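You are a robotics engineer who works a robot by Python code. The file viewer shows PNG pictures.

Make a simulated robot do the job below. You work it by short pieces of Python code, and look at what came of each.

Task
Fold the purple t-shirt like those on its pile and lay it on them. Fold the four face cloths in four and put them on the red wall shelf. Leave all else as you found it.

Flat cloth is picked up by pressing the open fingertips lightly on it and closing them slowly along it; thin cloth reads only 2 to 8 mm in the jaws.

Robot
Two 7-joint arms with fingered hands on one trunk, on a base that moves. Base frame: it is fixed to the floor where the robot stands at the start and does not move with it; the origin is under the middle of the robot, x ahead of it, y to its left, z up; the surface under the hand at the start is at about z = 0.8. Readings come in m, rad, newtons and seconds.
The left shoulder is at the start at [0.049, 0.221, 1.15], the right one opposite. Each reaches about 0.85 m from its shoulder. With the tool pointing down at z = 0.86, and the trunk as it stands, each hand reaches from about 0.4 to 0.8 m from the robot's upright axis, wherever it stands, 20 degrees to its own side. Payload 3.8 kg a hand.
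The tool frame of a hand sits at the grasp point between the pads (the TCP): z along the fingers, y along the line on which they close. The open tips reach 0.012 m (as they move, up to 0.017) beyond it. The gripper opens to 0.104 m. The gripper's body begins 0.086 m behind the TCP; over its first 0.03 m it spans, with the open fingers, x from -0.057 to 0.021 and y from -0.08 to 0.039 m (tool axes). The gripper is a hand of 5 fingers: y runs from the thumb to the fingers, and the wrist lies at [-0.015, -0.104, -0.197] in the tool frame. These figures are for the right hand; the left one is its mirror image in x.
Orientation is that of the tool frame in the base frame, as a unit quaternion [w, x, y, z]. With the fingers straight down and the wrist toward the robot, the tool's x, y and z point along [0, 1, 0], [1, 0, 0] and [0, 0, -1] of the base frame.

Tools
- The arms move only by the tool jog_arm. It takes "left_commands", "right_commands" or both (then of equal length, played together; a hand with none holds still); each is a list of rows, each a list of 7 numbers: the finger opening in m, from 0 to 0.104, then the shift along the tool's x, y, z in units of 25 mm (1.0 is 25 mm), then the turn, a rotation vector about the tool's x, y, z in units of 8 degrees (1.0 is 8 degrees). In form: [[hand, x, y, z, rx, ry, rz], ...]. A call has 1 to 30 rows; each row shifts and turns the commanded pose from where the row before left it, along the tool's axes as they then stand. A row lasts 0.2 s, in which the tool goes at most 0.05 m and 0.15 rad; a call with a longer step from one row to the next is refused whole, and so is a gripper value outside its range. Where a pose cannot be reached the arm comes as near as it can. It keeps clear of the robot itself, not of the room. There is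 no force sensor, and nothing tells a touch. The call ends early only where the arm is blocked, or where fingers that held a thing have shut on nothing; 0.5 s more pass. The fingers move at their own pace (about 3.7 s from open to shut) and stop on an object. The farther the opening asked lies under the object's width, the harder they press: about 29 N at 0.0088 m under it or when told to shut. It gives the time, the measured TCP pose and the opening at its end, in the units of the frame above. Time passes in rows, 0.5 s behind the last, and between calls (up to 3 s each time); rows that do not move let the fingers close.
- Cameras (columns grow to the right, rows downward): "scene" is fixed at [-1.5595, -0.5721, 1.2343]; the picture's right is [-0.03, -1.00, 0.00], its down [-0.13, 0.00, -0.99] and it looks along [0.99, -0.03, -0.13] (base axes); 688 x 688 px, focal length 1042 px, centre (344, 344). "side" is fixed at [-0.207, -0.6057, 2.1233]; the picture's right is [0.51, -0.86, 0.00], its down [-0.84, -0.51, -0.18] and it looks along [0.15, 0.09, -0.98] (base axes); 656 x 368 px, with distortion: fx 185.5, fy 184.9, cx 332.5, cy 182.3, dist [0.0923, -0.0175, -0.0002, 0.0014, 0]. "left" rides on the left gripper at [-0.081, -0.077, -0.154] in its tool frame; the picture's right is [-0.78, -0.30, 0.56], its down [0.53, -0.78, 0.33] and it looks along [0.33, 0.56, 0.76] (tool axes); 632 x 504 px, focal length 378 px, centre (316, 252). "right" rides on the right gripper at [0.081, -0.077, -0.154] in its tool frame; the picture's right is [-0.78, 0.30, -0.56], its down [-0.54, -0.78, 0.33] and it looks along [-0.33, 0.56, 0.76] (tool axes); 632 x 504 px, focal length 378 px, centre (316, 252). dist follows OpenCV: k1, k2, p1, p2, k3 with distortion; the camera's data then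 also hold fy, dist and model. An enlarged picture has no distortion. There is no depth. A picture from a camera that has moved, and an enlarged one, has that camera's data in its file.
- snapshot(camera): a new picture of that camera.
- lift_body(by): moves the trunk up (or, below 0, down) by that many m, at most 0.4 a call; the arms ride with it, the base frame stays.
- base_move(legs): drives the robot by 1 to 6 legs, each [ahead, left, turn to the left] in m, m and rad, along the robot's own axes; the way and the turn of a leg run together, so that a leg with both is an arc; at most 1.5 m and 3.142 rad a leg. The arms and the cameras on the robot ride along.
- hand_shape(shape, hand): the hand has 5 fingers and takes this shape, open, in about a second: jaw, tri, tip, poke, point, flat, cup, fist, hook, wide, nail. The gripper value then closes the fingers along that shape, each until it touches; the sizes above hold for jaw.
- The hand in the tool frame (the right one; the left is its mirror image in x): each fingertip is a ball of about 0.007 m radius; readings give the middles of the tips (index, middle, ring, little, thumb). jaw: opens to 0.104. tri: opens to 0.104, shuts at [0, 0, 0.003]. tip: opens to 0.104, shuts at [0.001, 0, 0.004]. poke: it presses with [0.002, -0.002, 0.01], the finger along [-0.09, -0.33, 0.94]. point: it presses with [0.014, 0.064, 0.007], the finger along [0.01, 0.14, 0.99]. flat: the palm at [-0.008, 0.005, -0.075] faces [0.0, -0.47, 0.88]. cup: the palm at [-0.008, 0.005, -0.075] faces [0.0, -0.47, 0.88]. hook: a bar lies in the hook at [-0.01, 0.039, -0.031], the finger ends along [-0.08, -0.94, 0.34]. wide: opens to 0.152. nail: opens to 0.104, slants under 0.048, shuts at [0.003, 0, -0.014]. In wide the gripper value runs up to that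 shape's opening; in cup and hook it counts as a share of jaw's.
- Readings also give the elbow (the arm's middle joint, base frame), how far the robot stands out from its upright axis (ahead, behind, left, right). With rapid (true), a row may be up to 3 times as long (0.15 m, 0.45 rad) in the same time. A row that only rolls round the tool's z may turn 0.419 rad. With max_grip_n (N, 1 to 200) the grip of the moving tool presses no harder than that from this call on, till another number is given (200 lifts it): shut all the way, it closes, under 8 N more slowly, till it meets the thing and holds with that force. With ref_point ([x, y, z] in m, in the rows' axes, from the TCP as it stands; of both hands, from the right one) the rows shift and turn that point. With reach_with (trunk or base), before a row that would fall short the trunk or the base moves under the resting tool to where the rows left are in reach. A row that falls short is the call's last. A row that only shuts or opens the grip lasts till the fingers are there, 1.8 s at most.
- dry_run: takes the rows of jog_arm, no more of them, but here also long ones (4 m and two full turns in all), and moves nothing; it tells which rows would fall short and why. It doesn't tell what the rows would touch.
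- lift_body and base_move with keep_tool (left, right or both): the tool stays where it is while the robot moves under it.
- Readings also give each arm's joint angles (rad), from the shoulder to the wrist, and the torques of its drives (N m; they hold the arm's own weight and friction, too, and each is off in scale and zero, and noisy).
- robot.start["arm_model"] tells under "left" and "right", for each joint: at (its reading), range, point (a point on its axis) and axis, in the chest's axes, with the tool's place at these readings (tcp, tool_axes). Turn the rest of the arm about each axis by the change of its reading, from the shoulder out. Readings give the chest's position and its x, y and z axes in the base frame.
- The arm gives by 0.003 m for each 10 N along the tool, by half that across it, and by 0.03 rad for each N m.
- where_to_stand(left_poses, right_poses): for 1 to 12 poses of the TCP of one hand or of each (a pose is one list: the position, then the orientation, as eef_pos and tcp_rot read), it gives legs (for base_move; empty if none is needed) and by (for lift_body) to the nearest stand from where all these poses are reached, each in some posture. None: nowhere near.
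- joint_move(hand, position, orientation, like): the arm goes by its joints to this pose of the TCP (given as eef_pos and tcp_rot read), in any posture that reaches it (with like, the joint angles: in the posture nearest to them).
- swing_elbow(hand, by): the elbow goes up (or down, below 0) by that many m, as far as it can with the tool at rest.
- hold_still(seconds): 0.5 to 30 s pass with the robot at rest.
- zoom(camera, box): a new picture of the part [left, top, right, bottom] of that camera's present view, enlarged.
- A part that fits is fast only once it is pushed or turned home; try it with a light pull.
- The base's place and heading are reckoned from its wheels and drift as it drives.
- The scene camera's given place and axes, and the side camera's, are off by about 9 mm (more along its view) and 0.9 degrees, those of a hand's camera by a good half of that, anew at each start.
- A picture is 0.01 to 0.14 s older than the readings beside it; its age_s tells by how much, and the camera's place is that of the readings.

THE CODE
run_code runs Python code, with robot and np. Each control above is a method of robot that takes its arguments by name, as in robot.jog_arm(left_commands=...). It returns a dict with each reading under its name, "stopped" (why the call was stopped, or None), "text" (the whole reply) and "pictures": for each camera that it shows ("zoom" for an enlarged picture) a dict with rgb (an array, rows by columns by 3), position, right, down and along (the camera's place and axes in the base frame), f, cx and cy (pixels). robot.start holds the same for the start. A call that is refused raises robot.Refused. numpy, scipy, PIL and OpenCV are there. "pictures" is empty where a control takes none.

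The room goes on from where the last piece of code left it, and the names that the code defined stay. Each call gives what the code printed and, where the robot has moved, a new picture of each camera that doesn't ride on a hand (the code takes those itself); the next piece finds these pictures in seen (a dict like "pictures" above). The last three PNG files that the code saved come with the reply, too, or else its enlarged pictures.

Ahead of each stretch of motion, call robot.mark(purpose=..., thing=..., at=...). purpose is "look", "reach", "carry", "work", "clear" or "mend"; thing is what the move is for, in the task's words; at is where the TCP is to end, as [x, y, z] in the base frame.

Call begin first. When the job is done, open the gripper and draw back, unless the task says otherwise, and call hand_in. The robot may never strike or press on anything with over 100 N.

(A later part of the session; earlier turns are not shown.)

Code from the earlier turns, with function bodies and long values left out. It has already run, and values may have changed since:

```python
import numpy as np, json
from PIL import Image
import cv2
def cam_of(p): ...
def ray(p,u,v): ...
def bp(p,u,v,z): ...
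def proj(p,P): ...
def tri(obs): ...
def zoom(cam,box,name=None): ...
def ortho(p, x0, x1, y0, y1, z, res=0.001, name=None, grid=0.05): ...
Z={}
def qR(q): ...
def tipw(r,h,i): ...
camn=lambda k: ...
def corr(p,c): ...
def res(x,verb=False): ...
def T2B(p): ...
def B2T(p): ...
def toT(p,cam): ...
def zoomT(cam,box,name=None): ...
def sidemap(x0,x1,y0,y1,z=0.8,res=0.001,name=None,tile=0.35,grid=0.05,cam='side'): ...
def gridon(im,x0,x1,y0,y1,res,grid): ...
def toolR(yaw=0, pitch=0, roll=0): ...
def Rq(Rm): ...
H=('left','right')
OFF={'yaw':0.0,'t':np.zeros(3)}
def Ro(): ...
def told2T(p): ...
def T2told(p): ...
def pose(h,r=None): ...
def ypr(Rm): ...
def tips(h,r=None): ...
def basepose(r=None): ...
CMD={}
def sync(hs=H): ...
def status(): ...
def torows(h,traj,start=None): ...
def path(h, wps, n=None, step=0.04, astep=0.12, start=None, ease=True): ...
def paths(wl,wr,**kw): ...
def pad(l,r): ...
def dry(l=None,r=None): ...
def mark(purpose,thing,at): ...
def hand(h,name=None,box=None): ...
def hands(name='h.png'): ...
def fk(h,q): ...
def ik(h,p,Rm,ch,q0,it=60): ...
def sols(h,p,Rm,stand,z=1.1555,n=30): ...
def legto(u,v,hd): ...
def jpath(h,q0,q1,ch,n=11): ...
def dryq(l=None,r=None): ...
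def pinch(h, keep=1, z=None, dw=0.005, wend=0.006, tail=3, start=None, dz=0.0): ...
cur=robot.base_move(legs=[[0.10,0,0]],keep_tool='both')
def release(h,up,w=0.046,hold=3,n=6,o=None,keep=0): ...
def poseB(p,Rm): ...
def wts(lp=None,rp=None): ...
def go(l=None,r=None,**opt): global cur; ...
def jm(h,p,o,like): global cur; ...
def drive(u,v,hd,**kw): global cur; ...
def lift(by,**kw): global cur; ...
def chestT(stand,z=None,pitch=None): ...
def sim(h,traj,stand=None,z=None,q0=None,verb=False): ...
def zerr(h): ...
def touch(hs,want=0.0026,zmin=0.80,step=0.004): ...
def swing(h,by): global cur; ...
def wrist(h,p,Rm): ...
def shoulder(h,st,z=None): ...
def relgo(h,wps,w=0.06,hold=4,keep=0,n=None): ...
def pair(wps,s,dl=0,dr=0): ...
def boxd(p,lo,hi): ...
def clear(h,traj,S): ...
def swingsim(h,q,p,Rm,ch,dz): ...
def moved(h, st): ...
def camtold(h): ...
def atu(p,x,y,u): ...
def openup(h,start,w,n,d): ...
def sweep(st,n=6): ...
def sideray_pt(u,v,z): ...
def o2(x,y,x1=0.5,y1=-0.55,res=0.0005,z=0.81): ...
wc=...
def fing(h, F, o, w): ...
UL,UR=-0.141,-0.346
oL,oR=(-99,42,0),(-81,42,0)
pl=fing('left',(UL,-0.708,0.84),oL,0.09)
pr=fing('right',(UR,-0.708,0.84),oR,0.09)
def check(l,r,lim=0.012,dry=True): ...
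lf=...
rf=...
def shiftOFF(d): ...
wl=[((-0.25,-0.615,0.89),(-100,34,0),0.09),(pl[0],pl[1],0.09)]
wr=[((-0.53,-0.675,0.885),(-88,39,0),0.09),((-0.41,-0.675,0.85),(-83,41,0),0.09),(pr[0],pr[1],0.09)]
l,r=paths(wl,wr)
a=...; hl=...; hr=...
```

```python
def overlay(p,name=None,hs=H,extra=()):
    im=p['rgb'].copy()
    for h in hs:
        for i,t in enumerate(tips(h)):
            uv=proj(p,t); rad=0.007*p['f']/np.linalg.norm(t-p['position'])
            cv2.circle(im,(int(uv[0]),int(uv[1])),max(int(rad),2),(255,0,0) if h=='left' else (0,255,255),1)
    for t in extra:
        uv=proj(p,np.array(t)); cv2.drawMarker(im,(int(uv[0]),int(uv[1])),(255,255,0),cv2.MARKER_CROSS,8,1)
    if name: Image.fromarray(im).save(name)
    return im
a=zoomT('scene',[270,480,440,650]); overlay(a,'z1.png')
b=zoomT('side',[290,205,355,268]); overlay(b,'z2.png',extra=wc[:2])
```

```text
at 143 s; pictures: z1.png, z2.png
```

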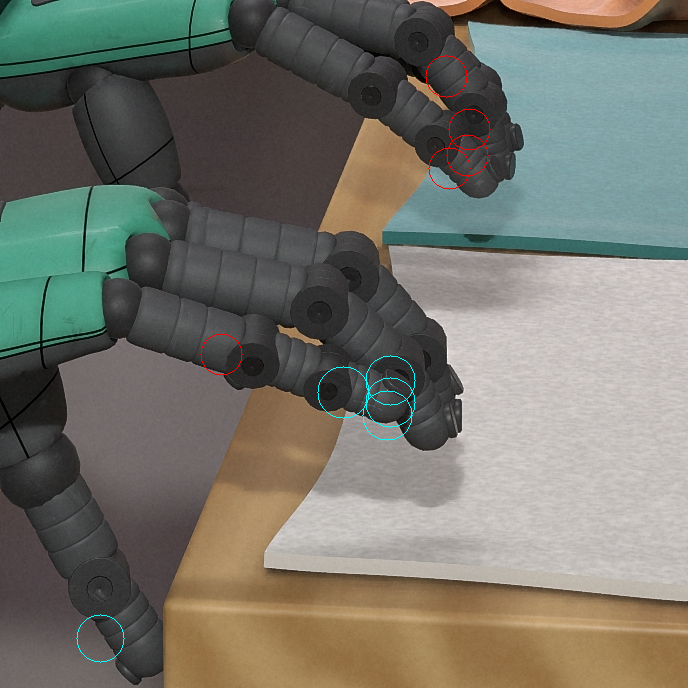

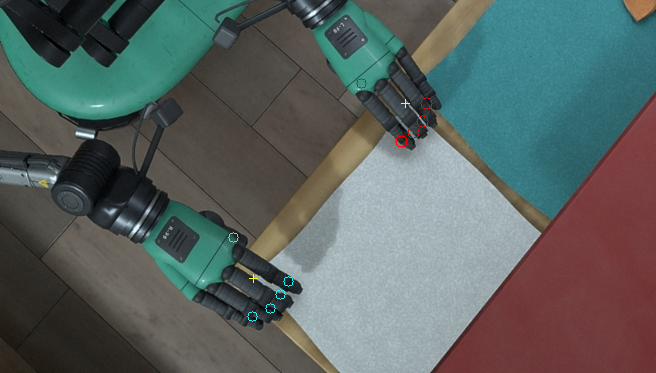

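```python
shiftOFF((0,-0.011))
pl=fing('left',(UL,-0.708,0.812),oL,0.09); pr=fing('right',(UR,-0.707,0.8075),oR,0.09)
l=path('left',[(pl[0]+[0,0,0.01],pl[1],0.09),(pl[0],pl[1],0.09)],n=4); r=path('right',[(pr[0]+[0,0,0.01],pr[1],0.09),(pr[0],pr[1],0.09)],n=4)
go(l,r); print([zerr(h) for h in H]); touch(H,zmin=0.765,step=0.003); status()
print(tips('left').round(4),tips('right').round(4))
a=zoomT('scene',[270,500,440,670]); overlay(a,'z1.png'); hl,hr=hands()
```

```text
[np.float64(0.00017084119384647156), np.float64(0.0006708411938465275)]
touch [('left', np.float64(0.7769), np.float64(2.9)), ('right', np.float64(0.7752), np.float64(2.7))]
t 146.3 stopped None base [ -0.251  -0.171 -89.351] chest [-0.25  -0.195  1.103]  travel [-0.178, 0.278]
left [-0.135  -0.6653  0.7769] [-99.1  42.3   0.1] w 0.0918 err [-0.4  2.   2.9] elbow [ 0.2  -0.37  0.98] q [ 1.09  1.   -1.71  2.19 -0.69 -1.14  1.85] tq [6.54, 2.69, 4.22, 2.8, -0.16, -0.03, -0.07]
right [-0.3525 -0.6661  0.7752] [-80.9  42.7  -0.1] w 0.0924 err [-0.   0.3  2.7] elbow [-0.57 -0.18  0.83] q [-0.1   0.4  -0.42  2.18 -0.67 -0.54  0.9 ] tq [1.17, 1.5, 1.3, 4.51, 0.06, -0.1, -0.13]
[[-0.1477 -0.7062  0.8111]
 [-0.1316 -0.7088  0.8101]
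 [-0.1146 -0.7075  0.8122]
 [-0.097  -0.6982  0.8242]
 [-0.13   -0.6287  0.7381]] [[-0.3402 -0.7063  0.8078]
 [-0.3566 -0.7093  0.8084]
 [-0.3737 -0.7091  0.8104]
 [-0.39   -0.6996  0.8221]
 [-0.3577 -0.6295  0.7376]]
at 146 s; pictures: scene, side, z1.png, h.png
```

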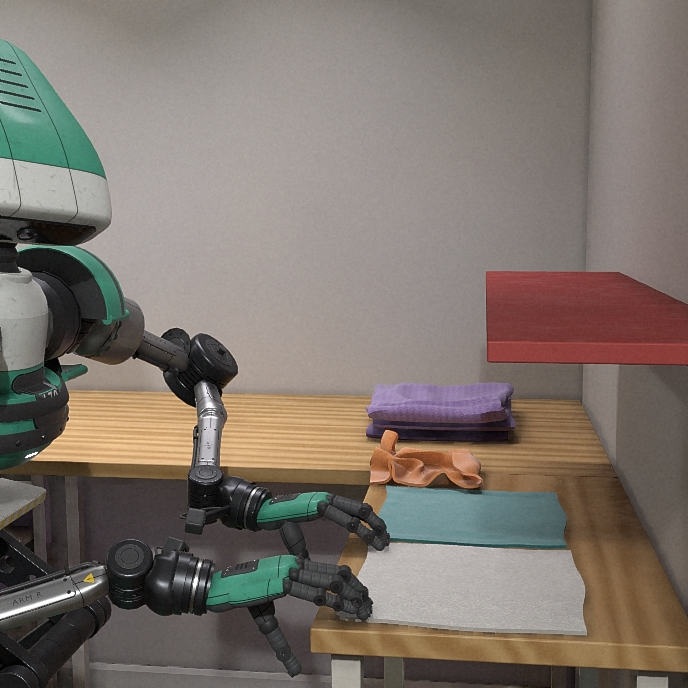

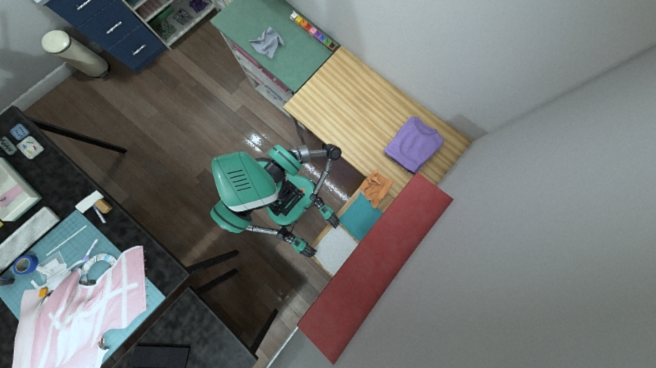

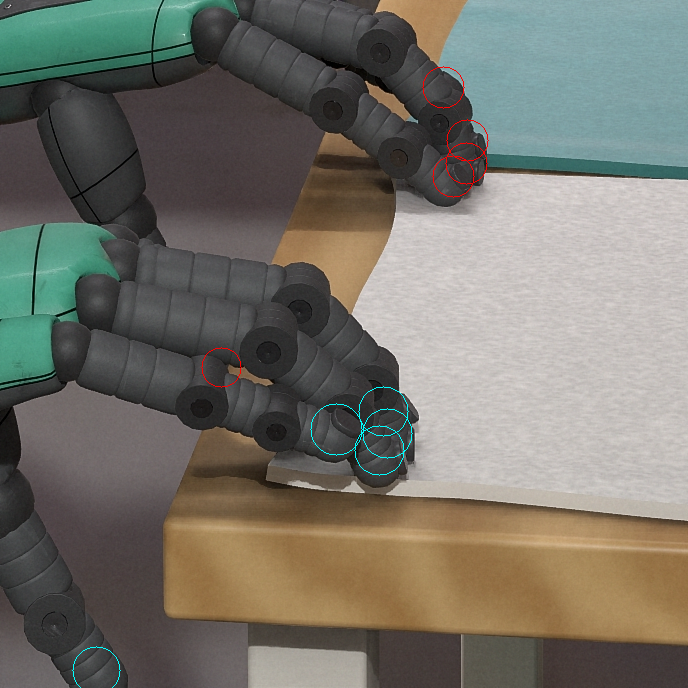

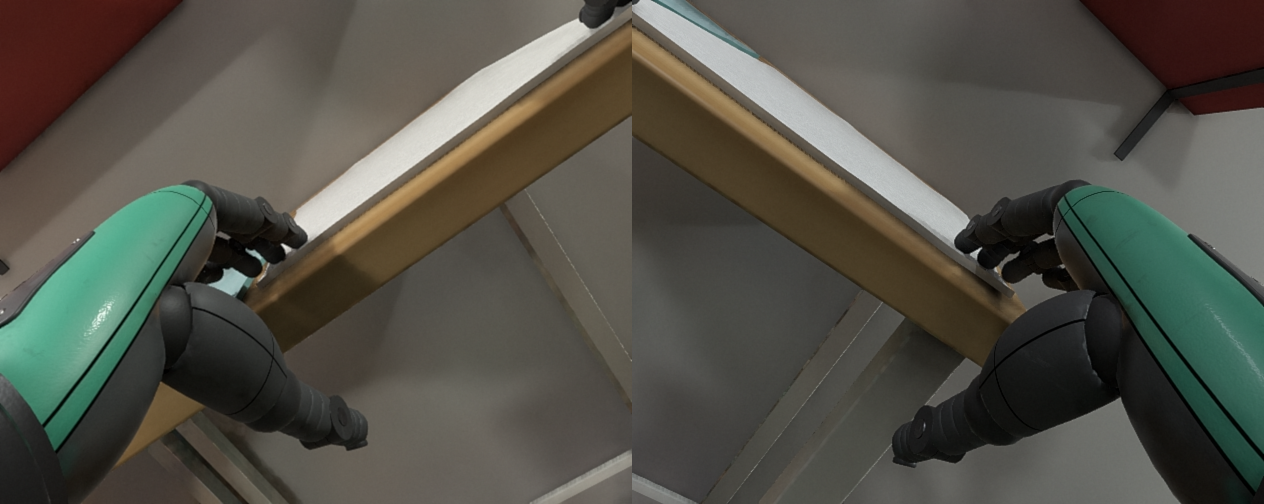

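```python
def Fof(h,st=None):
    p,Rm,w=st or CMD[h]; return p+Rm@np.array([0.0,0.007+w/2,0.0038])
def slidegrab(h,F1,w1=0.05,n1=8,rise=0.008):
    F0=Fof(h); Rm=CMD[h][1]; w0=CMD[h][2]; F1=np.array([F1[0],F1[1],F0[2]]); out=[]
    P=lambda F,w:F-Rm@np.array([0.0,0.007+w/2,0.0038])
    for i in range(1,n1+1):
        s=i/n1; s2=0.5*s+0.25*(1-np.cos(np.pi*s)); w=w0+(w1-w0)*s; out.append((P(F0+(F1-F0)*s2,w),Rm,w))
    n2=int(np.ceil((w1-0.004)/0.005))
    for i in range(1,n2+1):
        w=w1+(0.004-w1)*i/n2; up=rise*np.clip((0.028-w)/0.024,0,1)
        out.append((P(F1+[0,0,up],w),Rm,w if w>=0.013 else 0.0))
    return out+[out[-1]]*2
l=slidegrab('left',(UL,-0.657)); r=slidegrab('right',(UR,-0.657))
if check(l,r):
    mark('work','white face cloth',(UL,-0.885,0.825))
    go(l,r); status(); print(cur['left_fingertips'],cur['right_fingertips'])
    a=zoomT('scene',[270,500,440,670],'z1.png'); hl,hr=hands()
```

```text
left e0.000 d0.30-0.34 {('wing', 'palm'): 0.021} elbow [ 0.21 -0.36  0.98] q [ 1.06  1.05 -1.64  2.33 -0.63 -1.18  1.74]
right e0.000 d0.30-0.34 {('wing', 'palm'): 0.021} elbow [-0.59 -0.18  0.83] q [-0.12  0.44 -0.44  2.33 -0.61 -0.66  0.84]
20 every row is in reach
t 150.8 stopped None base [ -0.251  -0.171 -89.351] chest [-0.25  -0.196  1.102]  travel [-0.178, 0.278]
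left [-0.1399 -0.6472  0.8103] [-99.1  41.9   0. ] w 0.0291 err [-0.4  0.7 -0.5] elbow [ 0.21 -0.36  0.99] q [ 1.12  1.05 -1.7   2.33 -0.62 -1.2   1.76] tq [8.17, 2.77, 5.66, 3.73, -1.04, -0.18, -0.07]
right [-0.3477 -0.6481  0.8102] [-80.9  42.5  -0.1] w 0.0 err [-0.3 -0.2  0.9] elbow [-0.58 -0.18  0.83] q [-0.12  0.43 -0.44  2.33 -0.61 -0.65  0.82] tq [1.83, 1.48, 1.97, 5.83, -0.3, 0.19, -0.13]
[[-0.0062, 0.0313, 0.0041], [0.0112, 0.0349, 0.0038], [0.0268, -0.0002, -0.0001], [0.0429, 0.0023, -0.012], [0.0004, -0.01, 0.0025]] [[0.0069, 0.0051, 0.0047], [-0.012, 0.0038, 0.0064], [-0.028, -0.0001, 0.0012], [-0.042, 0.0431, -0.0123], [0.0006, -0.0107, 0.004]]
at 151 s; pictures: scene, side, z1.png, h.png
```

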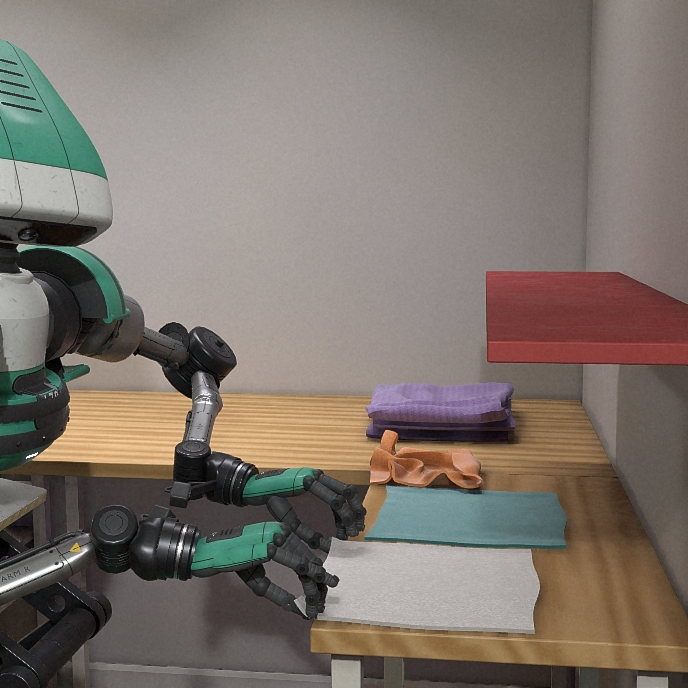

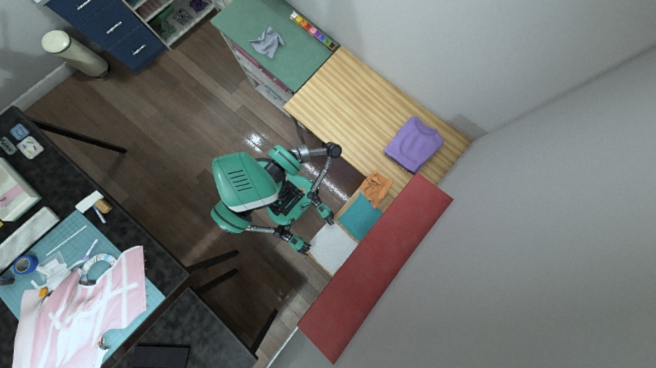

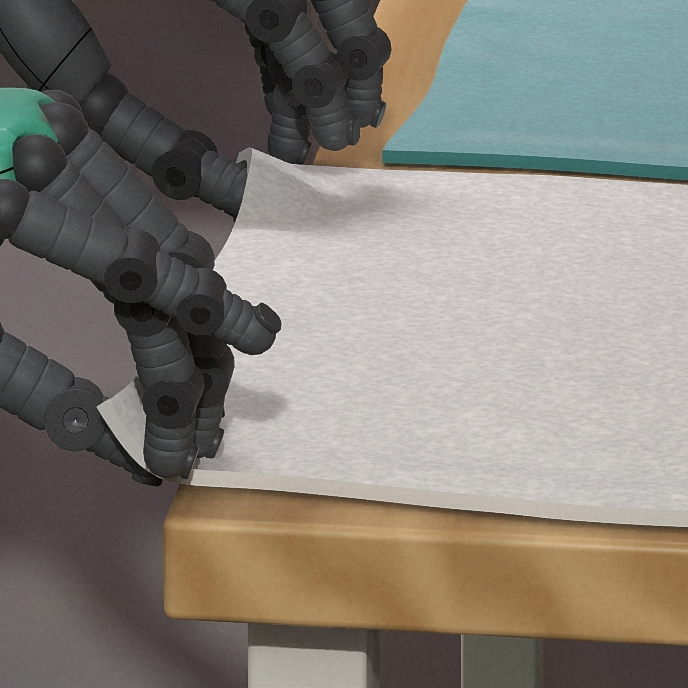

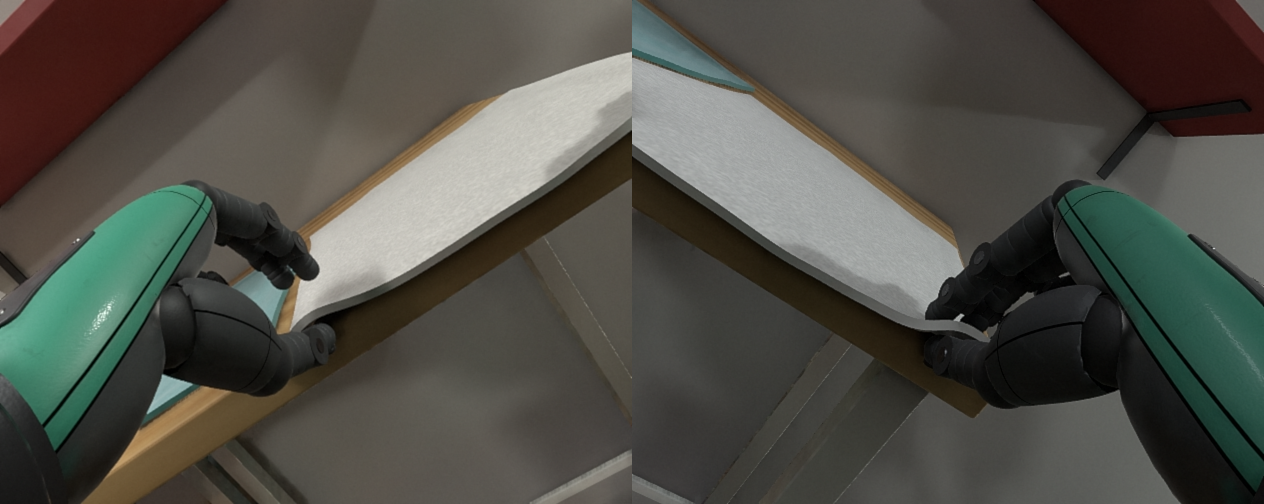

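```python
mark('mend','white face cloth',CMD['left'][0])
p,Rm,_=CMD['left']
l=[(p,Rm,0.036)]*2+[(p+np.array([0,-0.004,0.002])*min(1,(i+1)/6),Rm,0.0) for i in range(8)]
go(l,None); status(); print(cur['left_fingertips'],cur['right_fingertips'])
a=zoomT('scene',[270,500,440,670],'z1.png'); hl,hr=hands()
```

```text
t 155.1 stopped None base [ -0.251  -0.171 -89.351] chest [-0.25  -0.196  1.102]  travel [-0.178, 0.278]
left [-0.1398 -0.6509  0.8134] [-99.1  42.1  -0. ] w 0.0 err [-0.2  1.   0.6] elbow [ 0.21 -0.37  0.99] q [ 1.13  1.05 -1.69  2.33 -0.61 -1.19  1.76] tq [7.45, 3.33, 5.02, 3.16, -0.68, -0.27, -0.1]
right [-0.3475 -0.6475  0.8098] [-80.9  42.3  -0.1] w 0.0 err [-0.1  0.4  0.5] elbow [-0.58 -0.18  0.83] q [-0.12  0.43 -0.44  2.33 -0.61 -0.65  0.82] tq [2.34, 1.47, 2.24, 5.81, -0.31, 0.29, -0.1]
[[-0.0066, 0.0054, 0.0045], [0.0115, -0.0003, 0.0044], [0.0273, -0.0009, -0.0006], [0.0428, 0.0021, -0.0118], [-0.0005, -0.007, 0.0028]] [[0.0077, 0.0031, 0.004], [-0.0099, 0.0043, 0.0057], [-0.0277, 0.0007, 0.001], [-0.043, 0.0368, -0.0116], [-0.0021, -0.006, 0.0022]]
at 155 s; pictures: scene, side, z1.png, h.png
```

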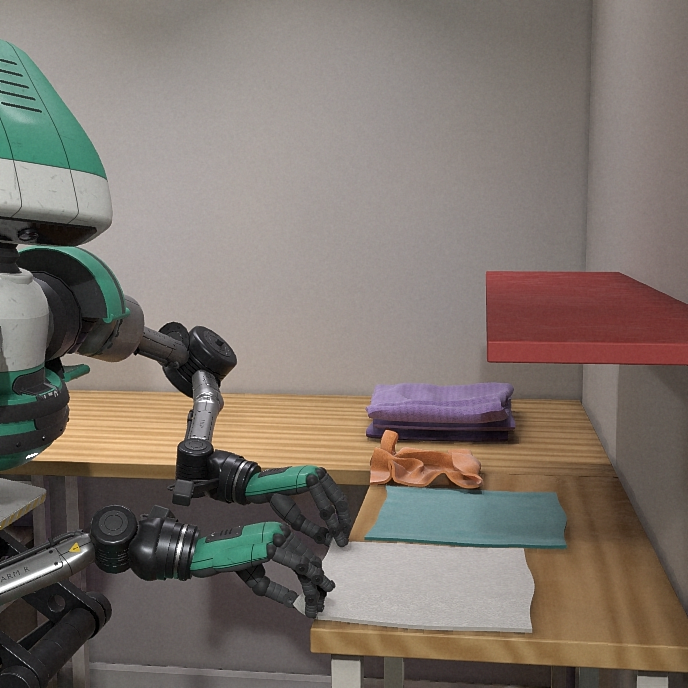

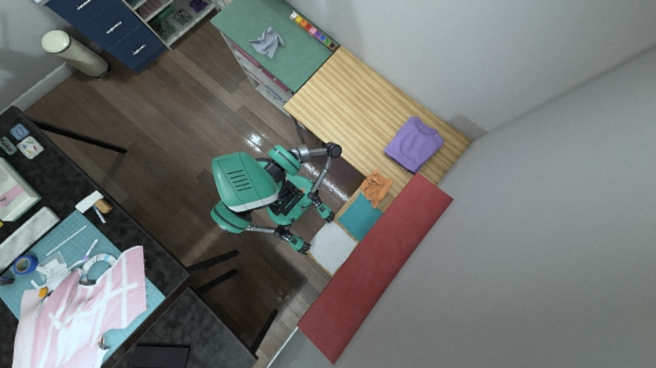

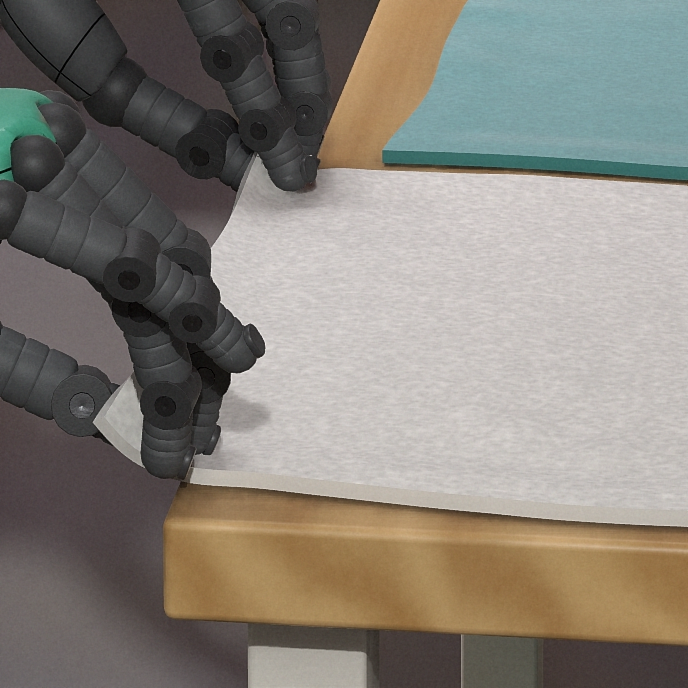

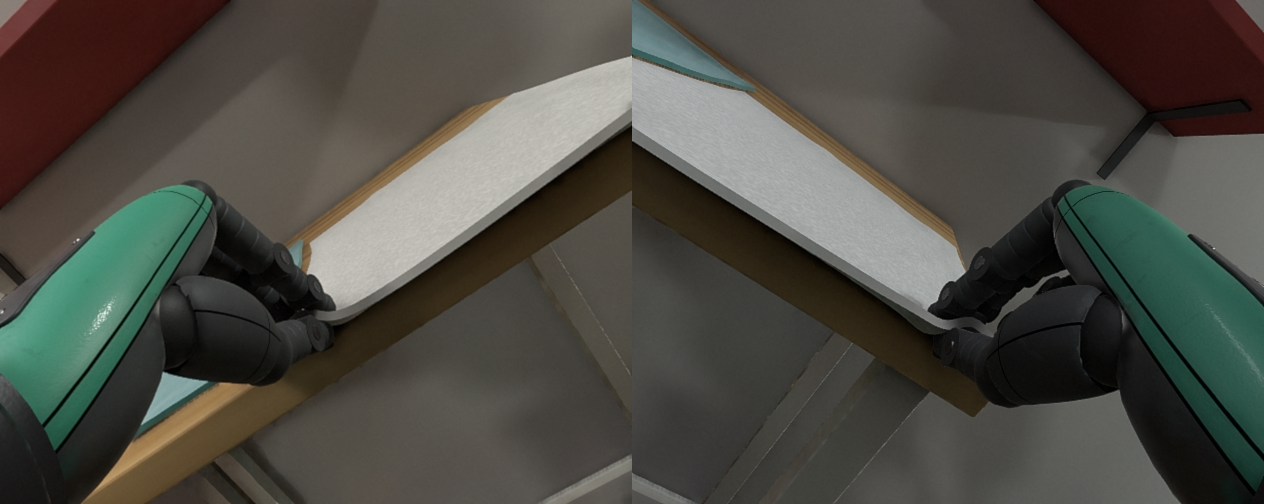

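```python
sc=toT(seen['scene'],'scene'); print(bp(sc,531,628,0.802).round(3),bp(sc,524,548,0.802).round(3))
def foldpath(h,u,v0,vf,vend,yaw0,yaw1,p0,zend,n=15,k=0.9,pend=0):
    L=abs(vf-v0); z0=CMD[h][0][2]; sg=np.sign(vf-v0)
    return path(h,[((u,v0+sg*L*0.45,z0+L*0.5*k),(yaw0,p0*0.8,0),None),((u,vf,z0+L*k),((yaw0+yaw1)/2,p0*0.5,0),None),((u,vf+sg*L*0.55,z0+L*0.52*k),(yaw1,p0*0.2+pend*0.5,0),None),((u,vend,zend),(yaw1,pend,0),None)],n=n)
l=foldpath('left',-0.140,-0.65,-0.756,-0.858,-99,-95,42,0.829); r=foldpath('right',-0.3475,-0.648,-0.756,-0.857,-81,-85,42,0.826)
if check(l,r):
    mark('work','white face cloth',(UL,-0.858,0.829))
    go(l,r); status()
    a=zoomT('scene',[390,490,570,670],'z1.png'); hl,hr=hands()
```

```text
[-0.377 -0.885  0.802] [-0.117 -0.887  0.802]
left e0.000 d0.30-0.53 {} elbow [ 0.09 -0.5   1.04] q [ 1.57  0.5  -1.46  1.28  0.95 -1.05  0.8 ]
right e0.000 d0.30-0.53 {} elbow [-0.5  -0.47  0.92] q [ 1.03  0.15 -0.48  1.3   0.26 -1.38  0.35]
15 every row is in reach
t 158.6 stopped None base [ -0.251  -0.171 -89.351] chest [-0.25  -0.196  1.103]  travel [-0.178, 0.278]
left [-0.1408 -0.858   0.8288] [-95.1   0.1  -0.1] w 0.0 err [-0.8 -0.  -0.2] elbow [ 0.09 -0.5   1.05] q [ 1.58  0.51 -1.48  1.28  0.96 -1.03  0.81] tq [16.55, 0.73, 7.8, 0.76, -0.42, 0.49, -0.09]
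right [-0.3473 -0.8566  0.825 ] [-85.  -0.   0.] w 0.0 err [ 0.2  0.4 -1. ] elbow [-0.51 -0.47  0.92] q [ 1.06  0.2  -0.56  1.29  0.33 -1.36  0.4 ] tq [16.77, 0.03, 4.66, 6.04, -0.37, 0.78, -0.03]
at 159 s; pictures: scene, side, z1.png, h.png
```

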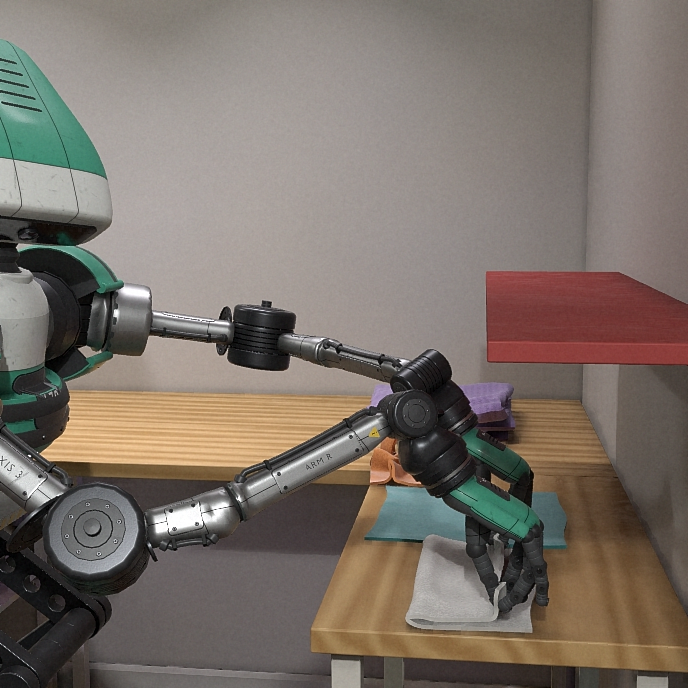

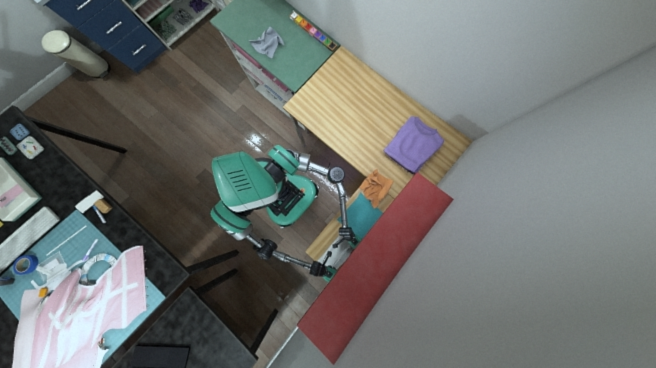

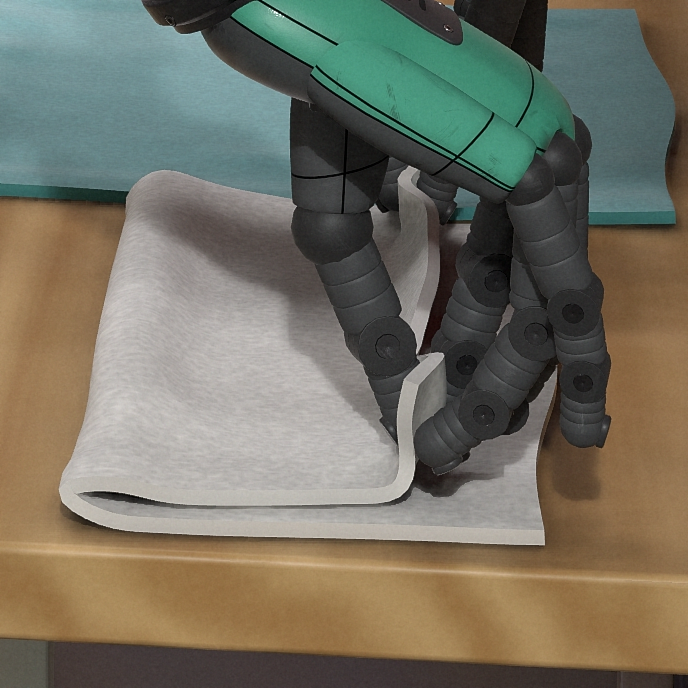

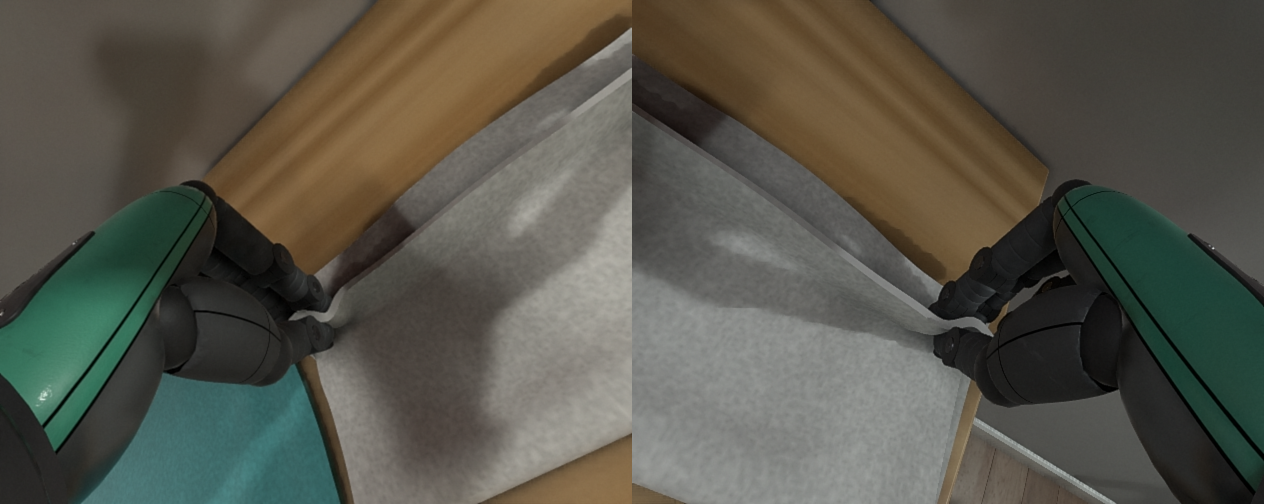

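```python
def letgo(h,fw=0.03,up=0.012,w=0.04,n=6):
    p,Rm,_=CMD[h]; y=Rm[:,1].copy(); y[2]=0; y/=np.linalg.norm(y)
    return [(p+y*fw*((i+1)/n)**1.3+[0,0,up*((i+1)/n)**2],Rm,w) for i in range(n)]
l=letgo('left'); r=letgo('right')
l+=path('left',[((-0.135,-0.875,0.868),(-95,8,0),0.046),((-0.07,-0.76,0.895),(-105,10,0),0.046),((-0.01,-0.68,0.92),(-115,8,0),0.046)],start=list(l[-1]),n=16)
r+=path('right',[((-0.34,-0.875,0.865),(-80,6,0),0.07),((-0.29,-0.83,0.868),(-45,3,-4),0.07),((-0.246,-0.815,0.858),(0,0,-10),0.07)],start=list(r[-1]),n=16)
if check(l,r):
    mark('reach','white face cloth',(-0.246,-0.815,0.815))
    go(l,r); status()
    a=zoomT('scene',[390,490,570,670],'z1.png'); hl,hr=hands()
    ortho(hr,-0.42,-0.05,-0.93,-0.7,0.806,res=0.0005,name='o1.png',grid=0.02)
```

```text
left e0.000 d0.35-0.56 {('shelf', 'wrist'): 0.037} elbow [ 0.26 -0.3   1.09] q [ 1.62  1.42 -1.39  2.16  1.29 -0.86  0.39]
right e0.000 d0.52-0.57 {('shelf', 'wrist'): 0.017, ('shelf', 'fore'): 0.035} elbow [-0.49 -0.51  0.98] q [ 1.28  0.14 -0.67  1.01  1.16 -1.42 -1.09]
22 every row is in reach
t 163.6 stopped None base [ -0.251  -0.171 -89.351] chest [-0.25  -0.196  1.104]  travel [-0.178, 0.278]
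left [-0.0101 -0.6794  0.9194] [-115.     7.9    0.1] w 0.0456 err [-0.1  0.6 -0.6] elbow [ 0.26 -0.3   1.09] q [ 1.58  1.42 -1.36  2.16  1.29 -0.87  0.39] tq [8.97, 1.18, 8.21, -0.44, -0.18, 0.71, -0.03]
right [-0.246  -0.8153  0.8571] [  0.1  -0.  -10. ] w 0.0694 err [-0.  -0.3 -0.9] elbow [-0.49 -0.51  0.98] q [ 1.28  0.13 -0.67  1.    1.16 -1.41 -1.1 ] tq [18.43, -0.94, 5.0, 5.54, 0.51, 0.62, 0.0]
at 164 s; pictures: scene, side, z1.png, h.png, o1.png
```

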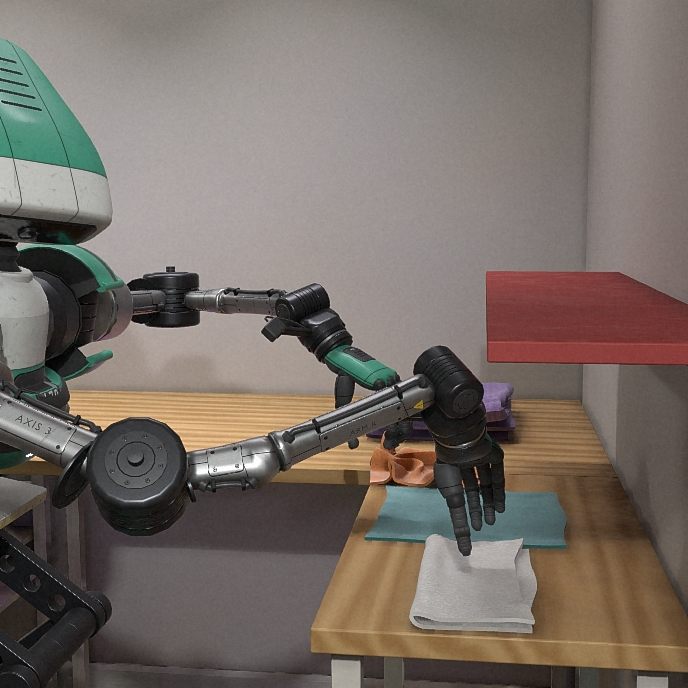

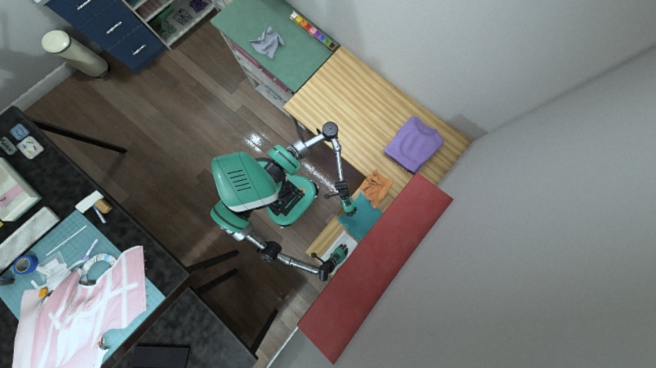

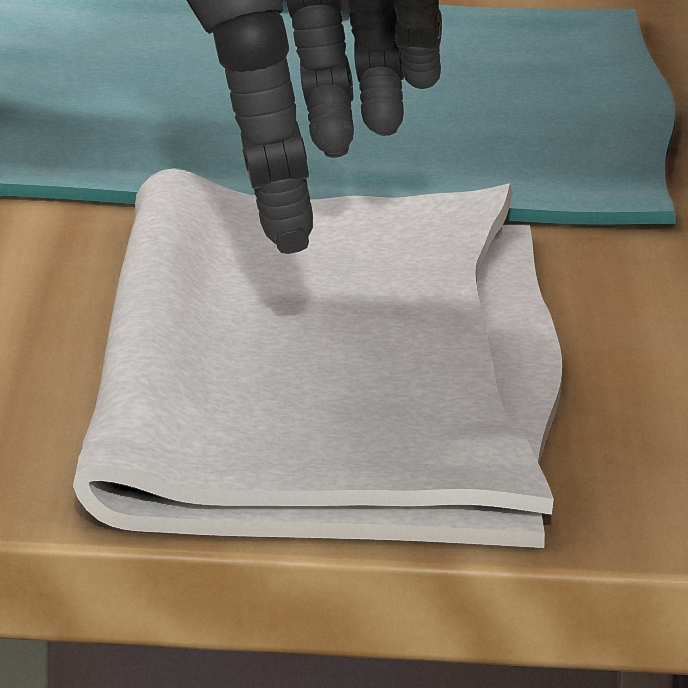

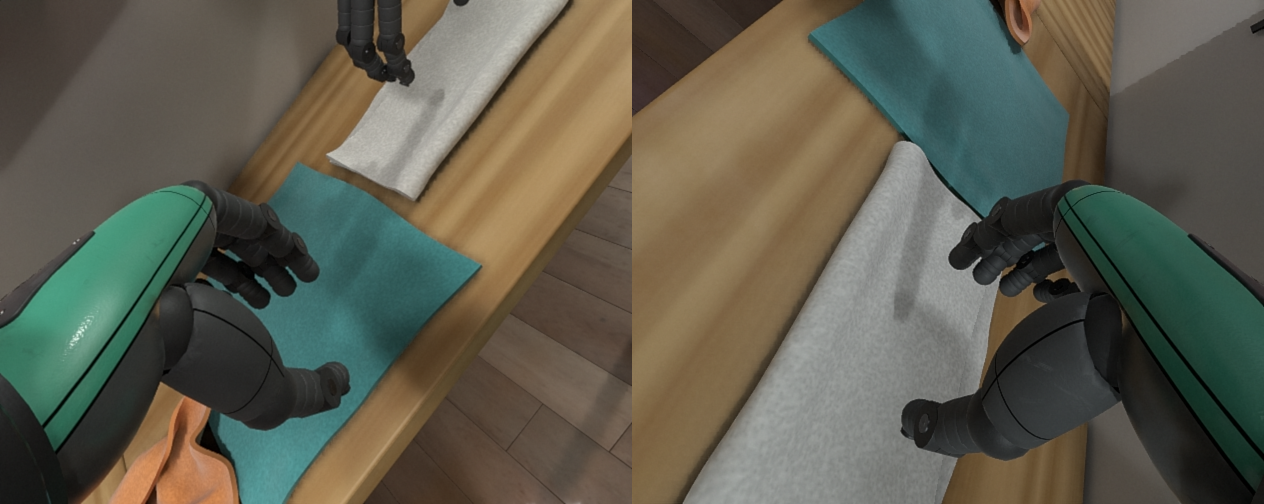

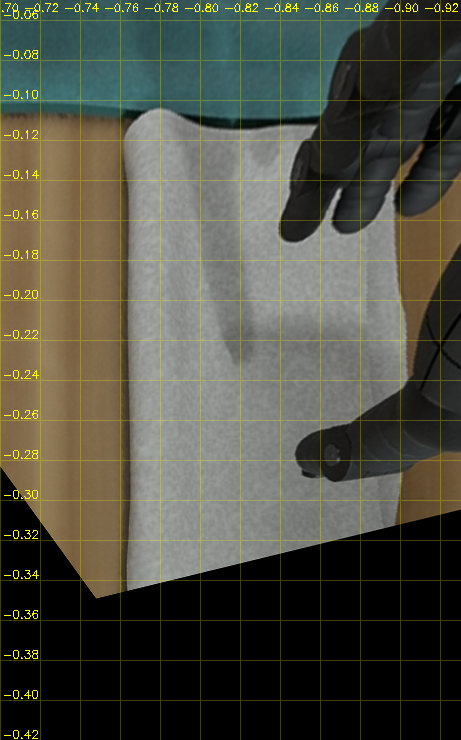

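```python
r=path('right',[((-0.246,-0.826,0.83),(0,0,-6),None),((-0.246,-0.826,0.8115),(0,0,-5),None)],n=5)
go(None,r); print(zerr('right')); touch(['right'],step=0.003)
r=pinch('right',0,z=pose('right')[0][2]-0.0026,dw=0.0048)
go(None,r); status(); print(cur['right_fingertips'])
a=zoomT('scene',[390,490,570,670],'z1.png'); hl,hr=hands()
```

```text
0.0021999999999998687
touch [('right', np.float64(0.8137), np.float64(2.2))]
t 170.6 stopped None base [ -0.251  -0.171 -89.351] chest [-0.25  -0.195  1.104]  travel [-0.178, 0.278]
left [-0.0103 -0.6787  0.9197] [-115.     7.9    0.1] w 0.0456 err [-0.3  1.3 -0.3] elbow [ 0.26 -0.3   1.09] q [ 1.58  1.42 -1.36  2.16  1.29 -0.87  0.39] tq [9.05, 1.76, 8.04, -0.22, -0.23, 0.84, -0.03]
right [-0.2452 -0.8258  0.8133] [ 0.2  0.  -5.3] w 0.0099 err [0.8 0.2 2.2] elbow [-0.46 -0.51  1.  ] q [ 1.34  0.03 -0.66  0.68  1.18 -1.37 -1.24] tq [15.94, -0.69, 2.76, 3.72, 0.02, 0.42, -0.13]
[[0.0012, 0.0152, 0.0037], [-0.0109, 0.012, 0.0036], [-0.0277, 0.0077, 0.0003], [-0.0432, 0.0089, -0.0126], [0.0015, -0.0044, -0.0007]]
at 171 s; pictures: scene, side, z1.png, h.png
```

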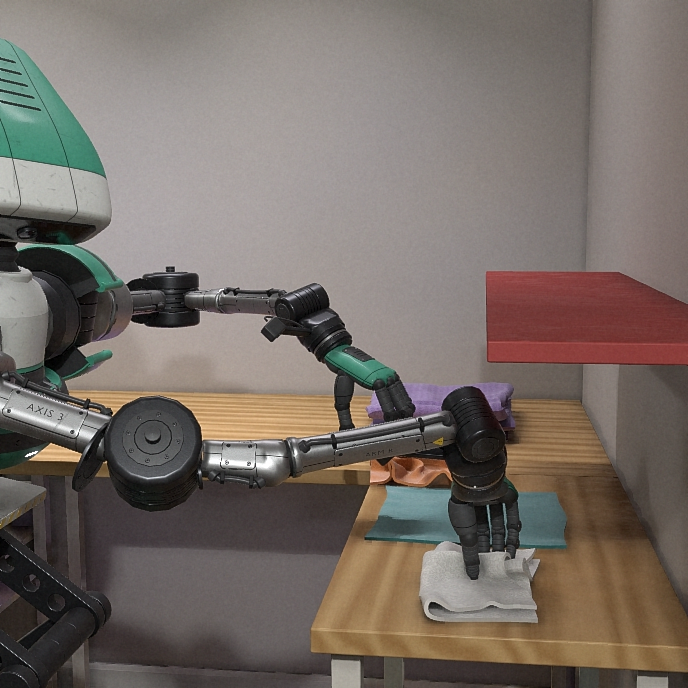

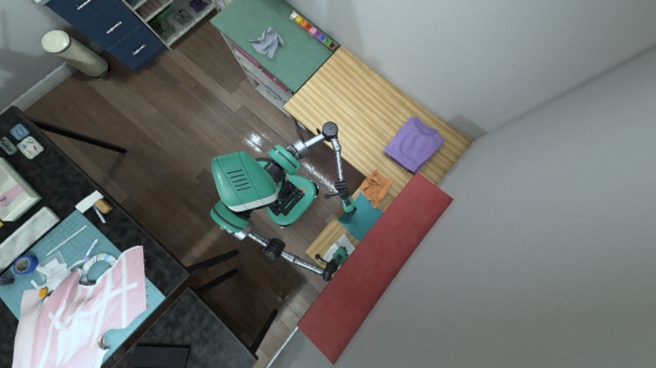

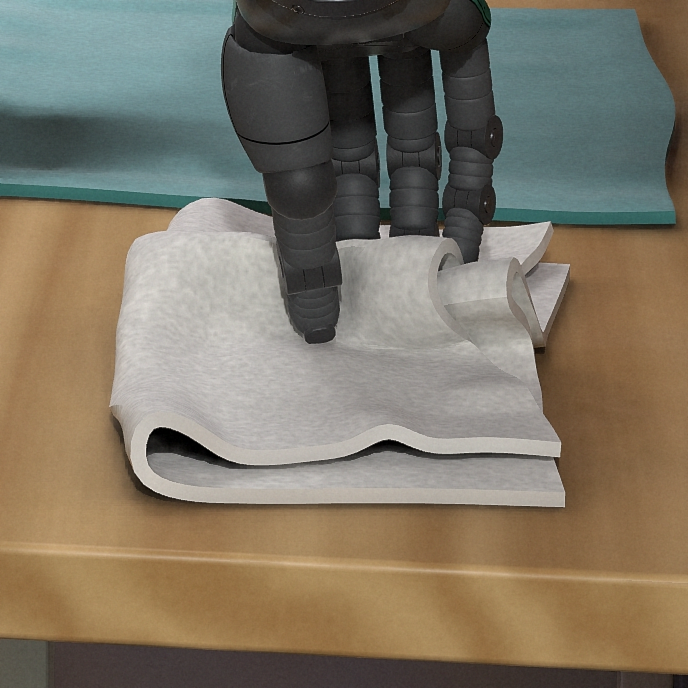

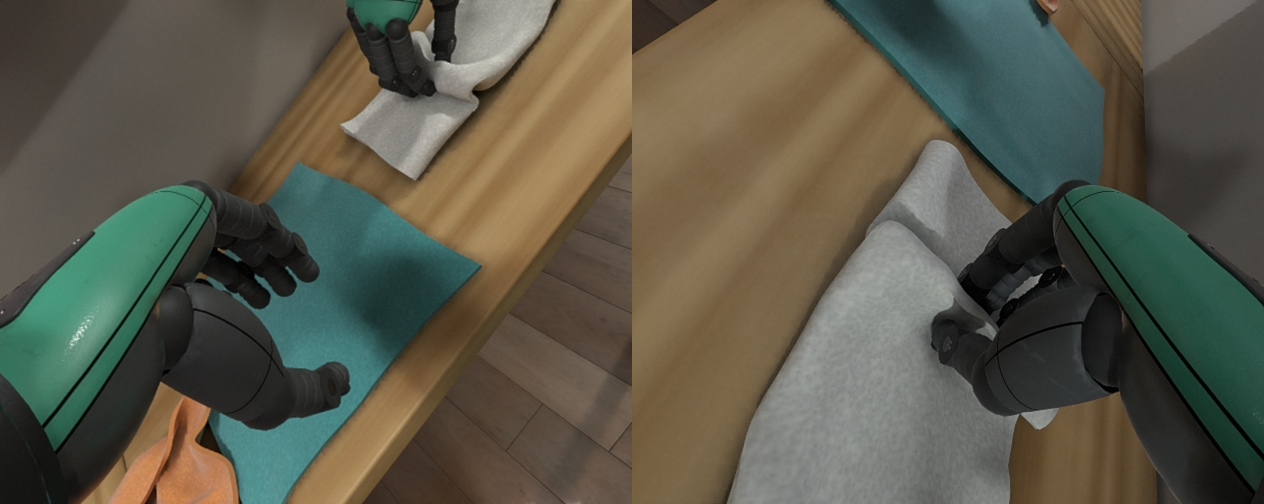

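```python
r=path('right',[((-0.246,-0.80,0.85),(0,0,-9),None),((-0.248,-0.755,0.915),(-5,0,-6),None),((-0.265,-0.72,1.01),(-45,5,0),None),((-0.28,-0.715,1.10),(-90,20,0),None)],step=0.035)
if check(None,r):
    mark('carry','white face cloth',(-0.28,-0.89,1.15))
    go(None,r); status(); print(cur['right_fingertips'])
    a=zoomT('scene',[280,300,500,520],'z1.png'); hl,hr=hands()
```

```text
right e0.000 d0.39-0.59 {('shelf', 'wrist'): 0.029} elbow [-0.59 -0.51  1.1 ] q [ 1.75  0.51 -1.08  1.99  0.73 -1.77  1.17]
22 every row is in reach
t 175.5 stopped None base [ -0.251  -0.171 -89.351] chest [-0.25  -0.196  1.103]  travel [-0.178, 0.278]
left [-0.01   -0.6794  0.9191] [-115.     7.8   -0.1] w 0.0456 err [ 0.   0.6 -0.9] elbow [ 0.26 -0.3   1.09] q [ 1.58  1.42 -1.35  2.16  1.29 -0.87  0.39] tq [9.09, 1.6, 8.14, -0.22, -0.24, 0.83, -0.03]
right [-0.28   -0.7144  1.0989] [-89.9  20.   -0.2] w 0.0059 err [ 0.   0.6 -1.1] elbow [-0.52 -0.51  1.01] q [ 1.4   0.24 -0.71  1.98  0.33 -1.97  0.82] tq [15.04, -1.29, 5.88, 1.12, -0.66, 0.78, -0.06]
[[0.0023, 0.0152, 0.0048], [-0.0121, 0.0113, 0.0045], [-0.0273, 0.0051, 0.0004], [-0.0425, 0.0069, -0.0119], [0.0015, -0.0044, -0.0007]]
at 176 s; pictures: scene, side, z1.png, h.png
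```

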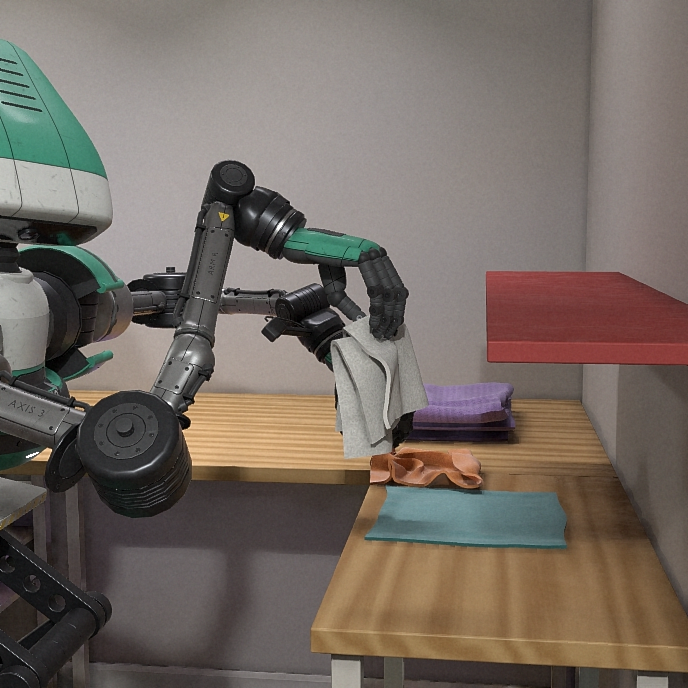

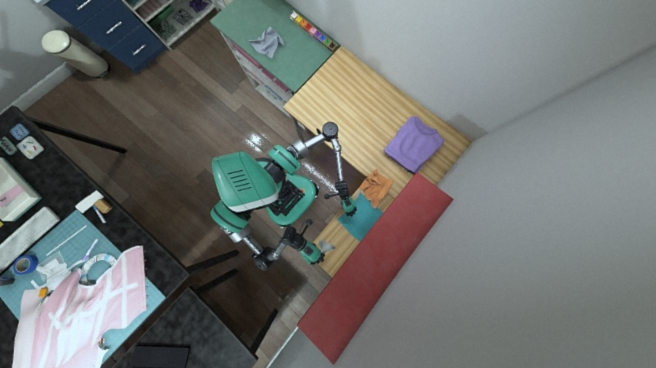

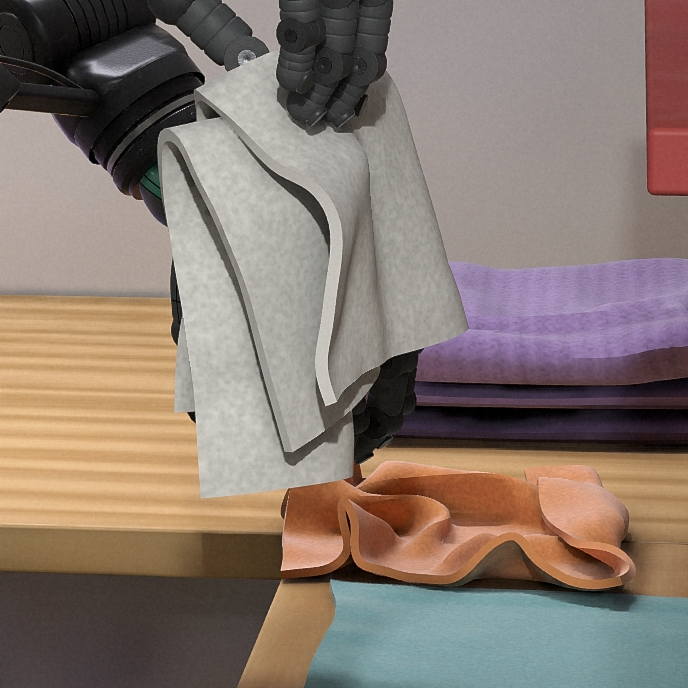

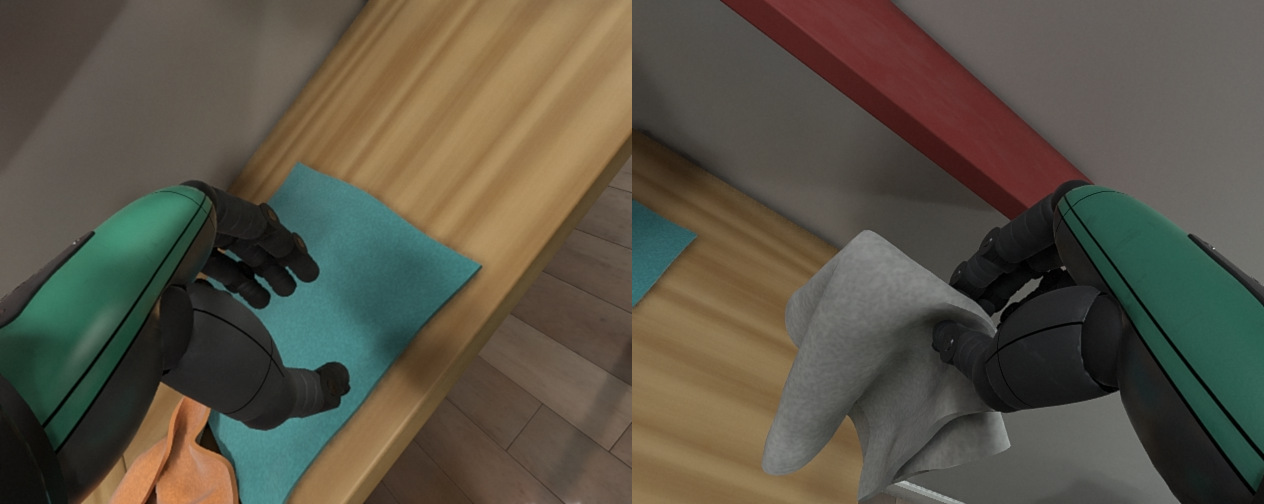

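```python
r=path('right',[((-0.42,-0.69,1.195),(-90,32,0),None)],step=0.04)
if check(None,r):
    go(None,r)
    ST=(-0.09,-0.258,-90); c=sweep(ST); print(c)
    if not c or min(c.values())>0.02:
        drive(*ST); status()
        a=zoomT('scene',[330,150,590,410]); overlay(a,'z1.png')
        b=zoomT('side',[320,170,420,290]); overlay(b,'z2.png')
```

```text
right e0.000 d0.34-0.38 {} elbow [-0.7  -0.43  1.12] q [ 1.79  0.96 -0.85  2.2   0.9  -1.63  0.98]
7 every row is in reach
{}
t 180.8 stopped None base [ -0.095  -0.261 -90.038] chest [-0.092 -0.285  1.104]  travel [-0.179, 0.277]
left [ 0.1414 -0.7713  0.9196] [-115.7    7.8    0.1] w 0.0456 err [0. 0. 0.] elbow [ 0.41 -0.4   1.09] q [ 1.58  1.41 -1.35  2.16  1.29 -0.87  0.4 ] tq [9.04, 1.55, 8.0, -0.15, -0.33, 0.78, -0.02]
right [-0.2681 -0.7764  1.1943] [-90.9  31.9  -0.1] w 0.0056 err [0. 0. 0.] elbow [-0.48 -0.56  1.05] q [ 1.46  0.66 -0.46  2.2   0.63 -1.87  0.74] tq [11.98, 1.1, 5.53, -0.77, -0.74, 0.98, 0.0]
at 181 s; pictures: scene, side, z1.png, z2.png
```

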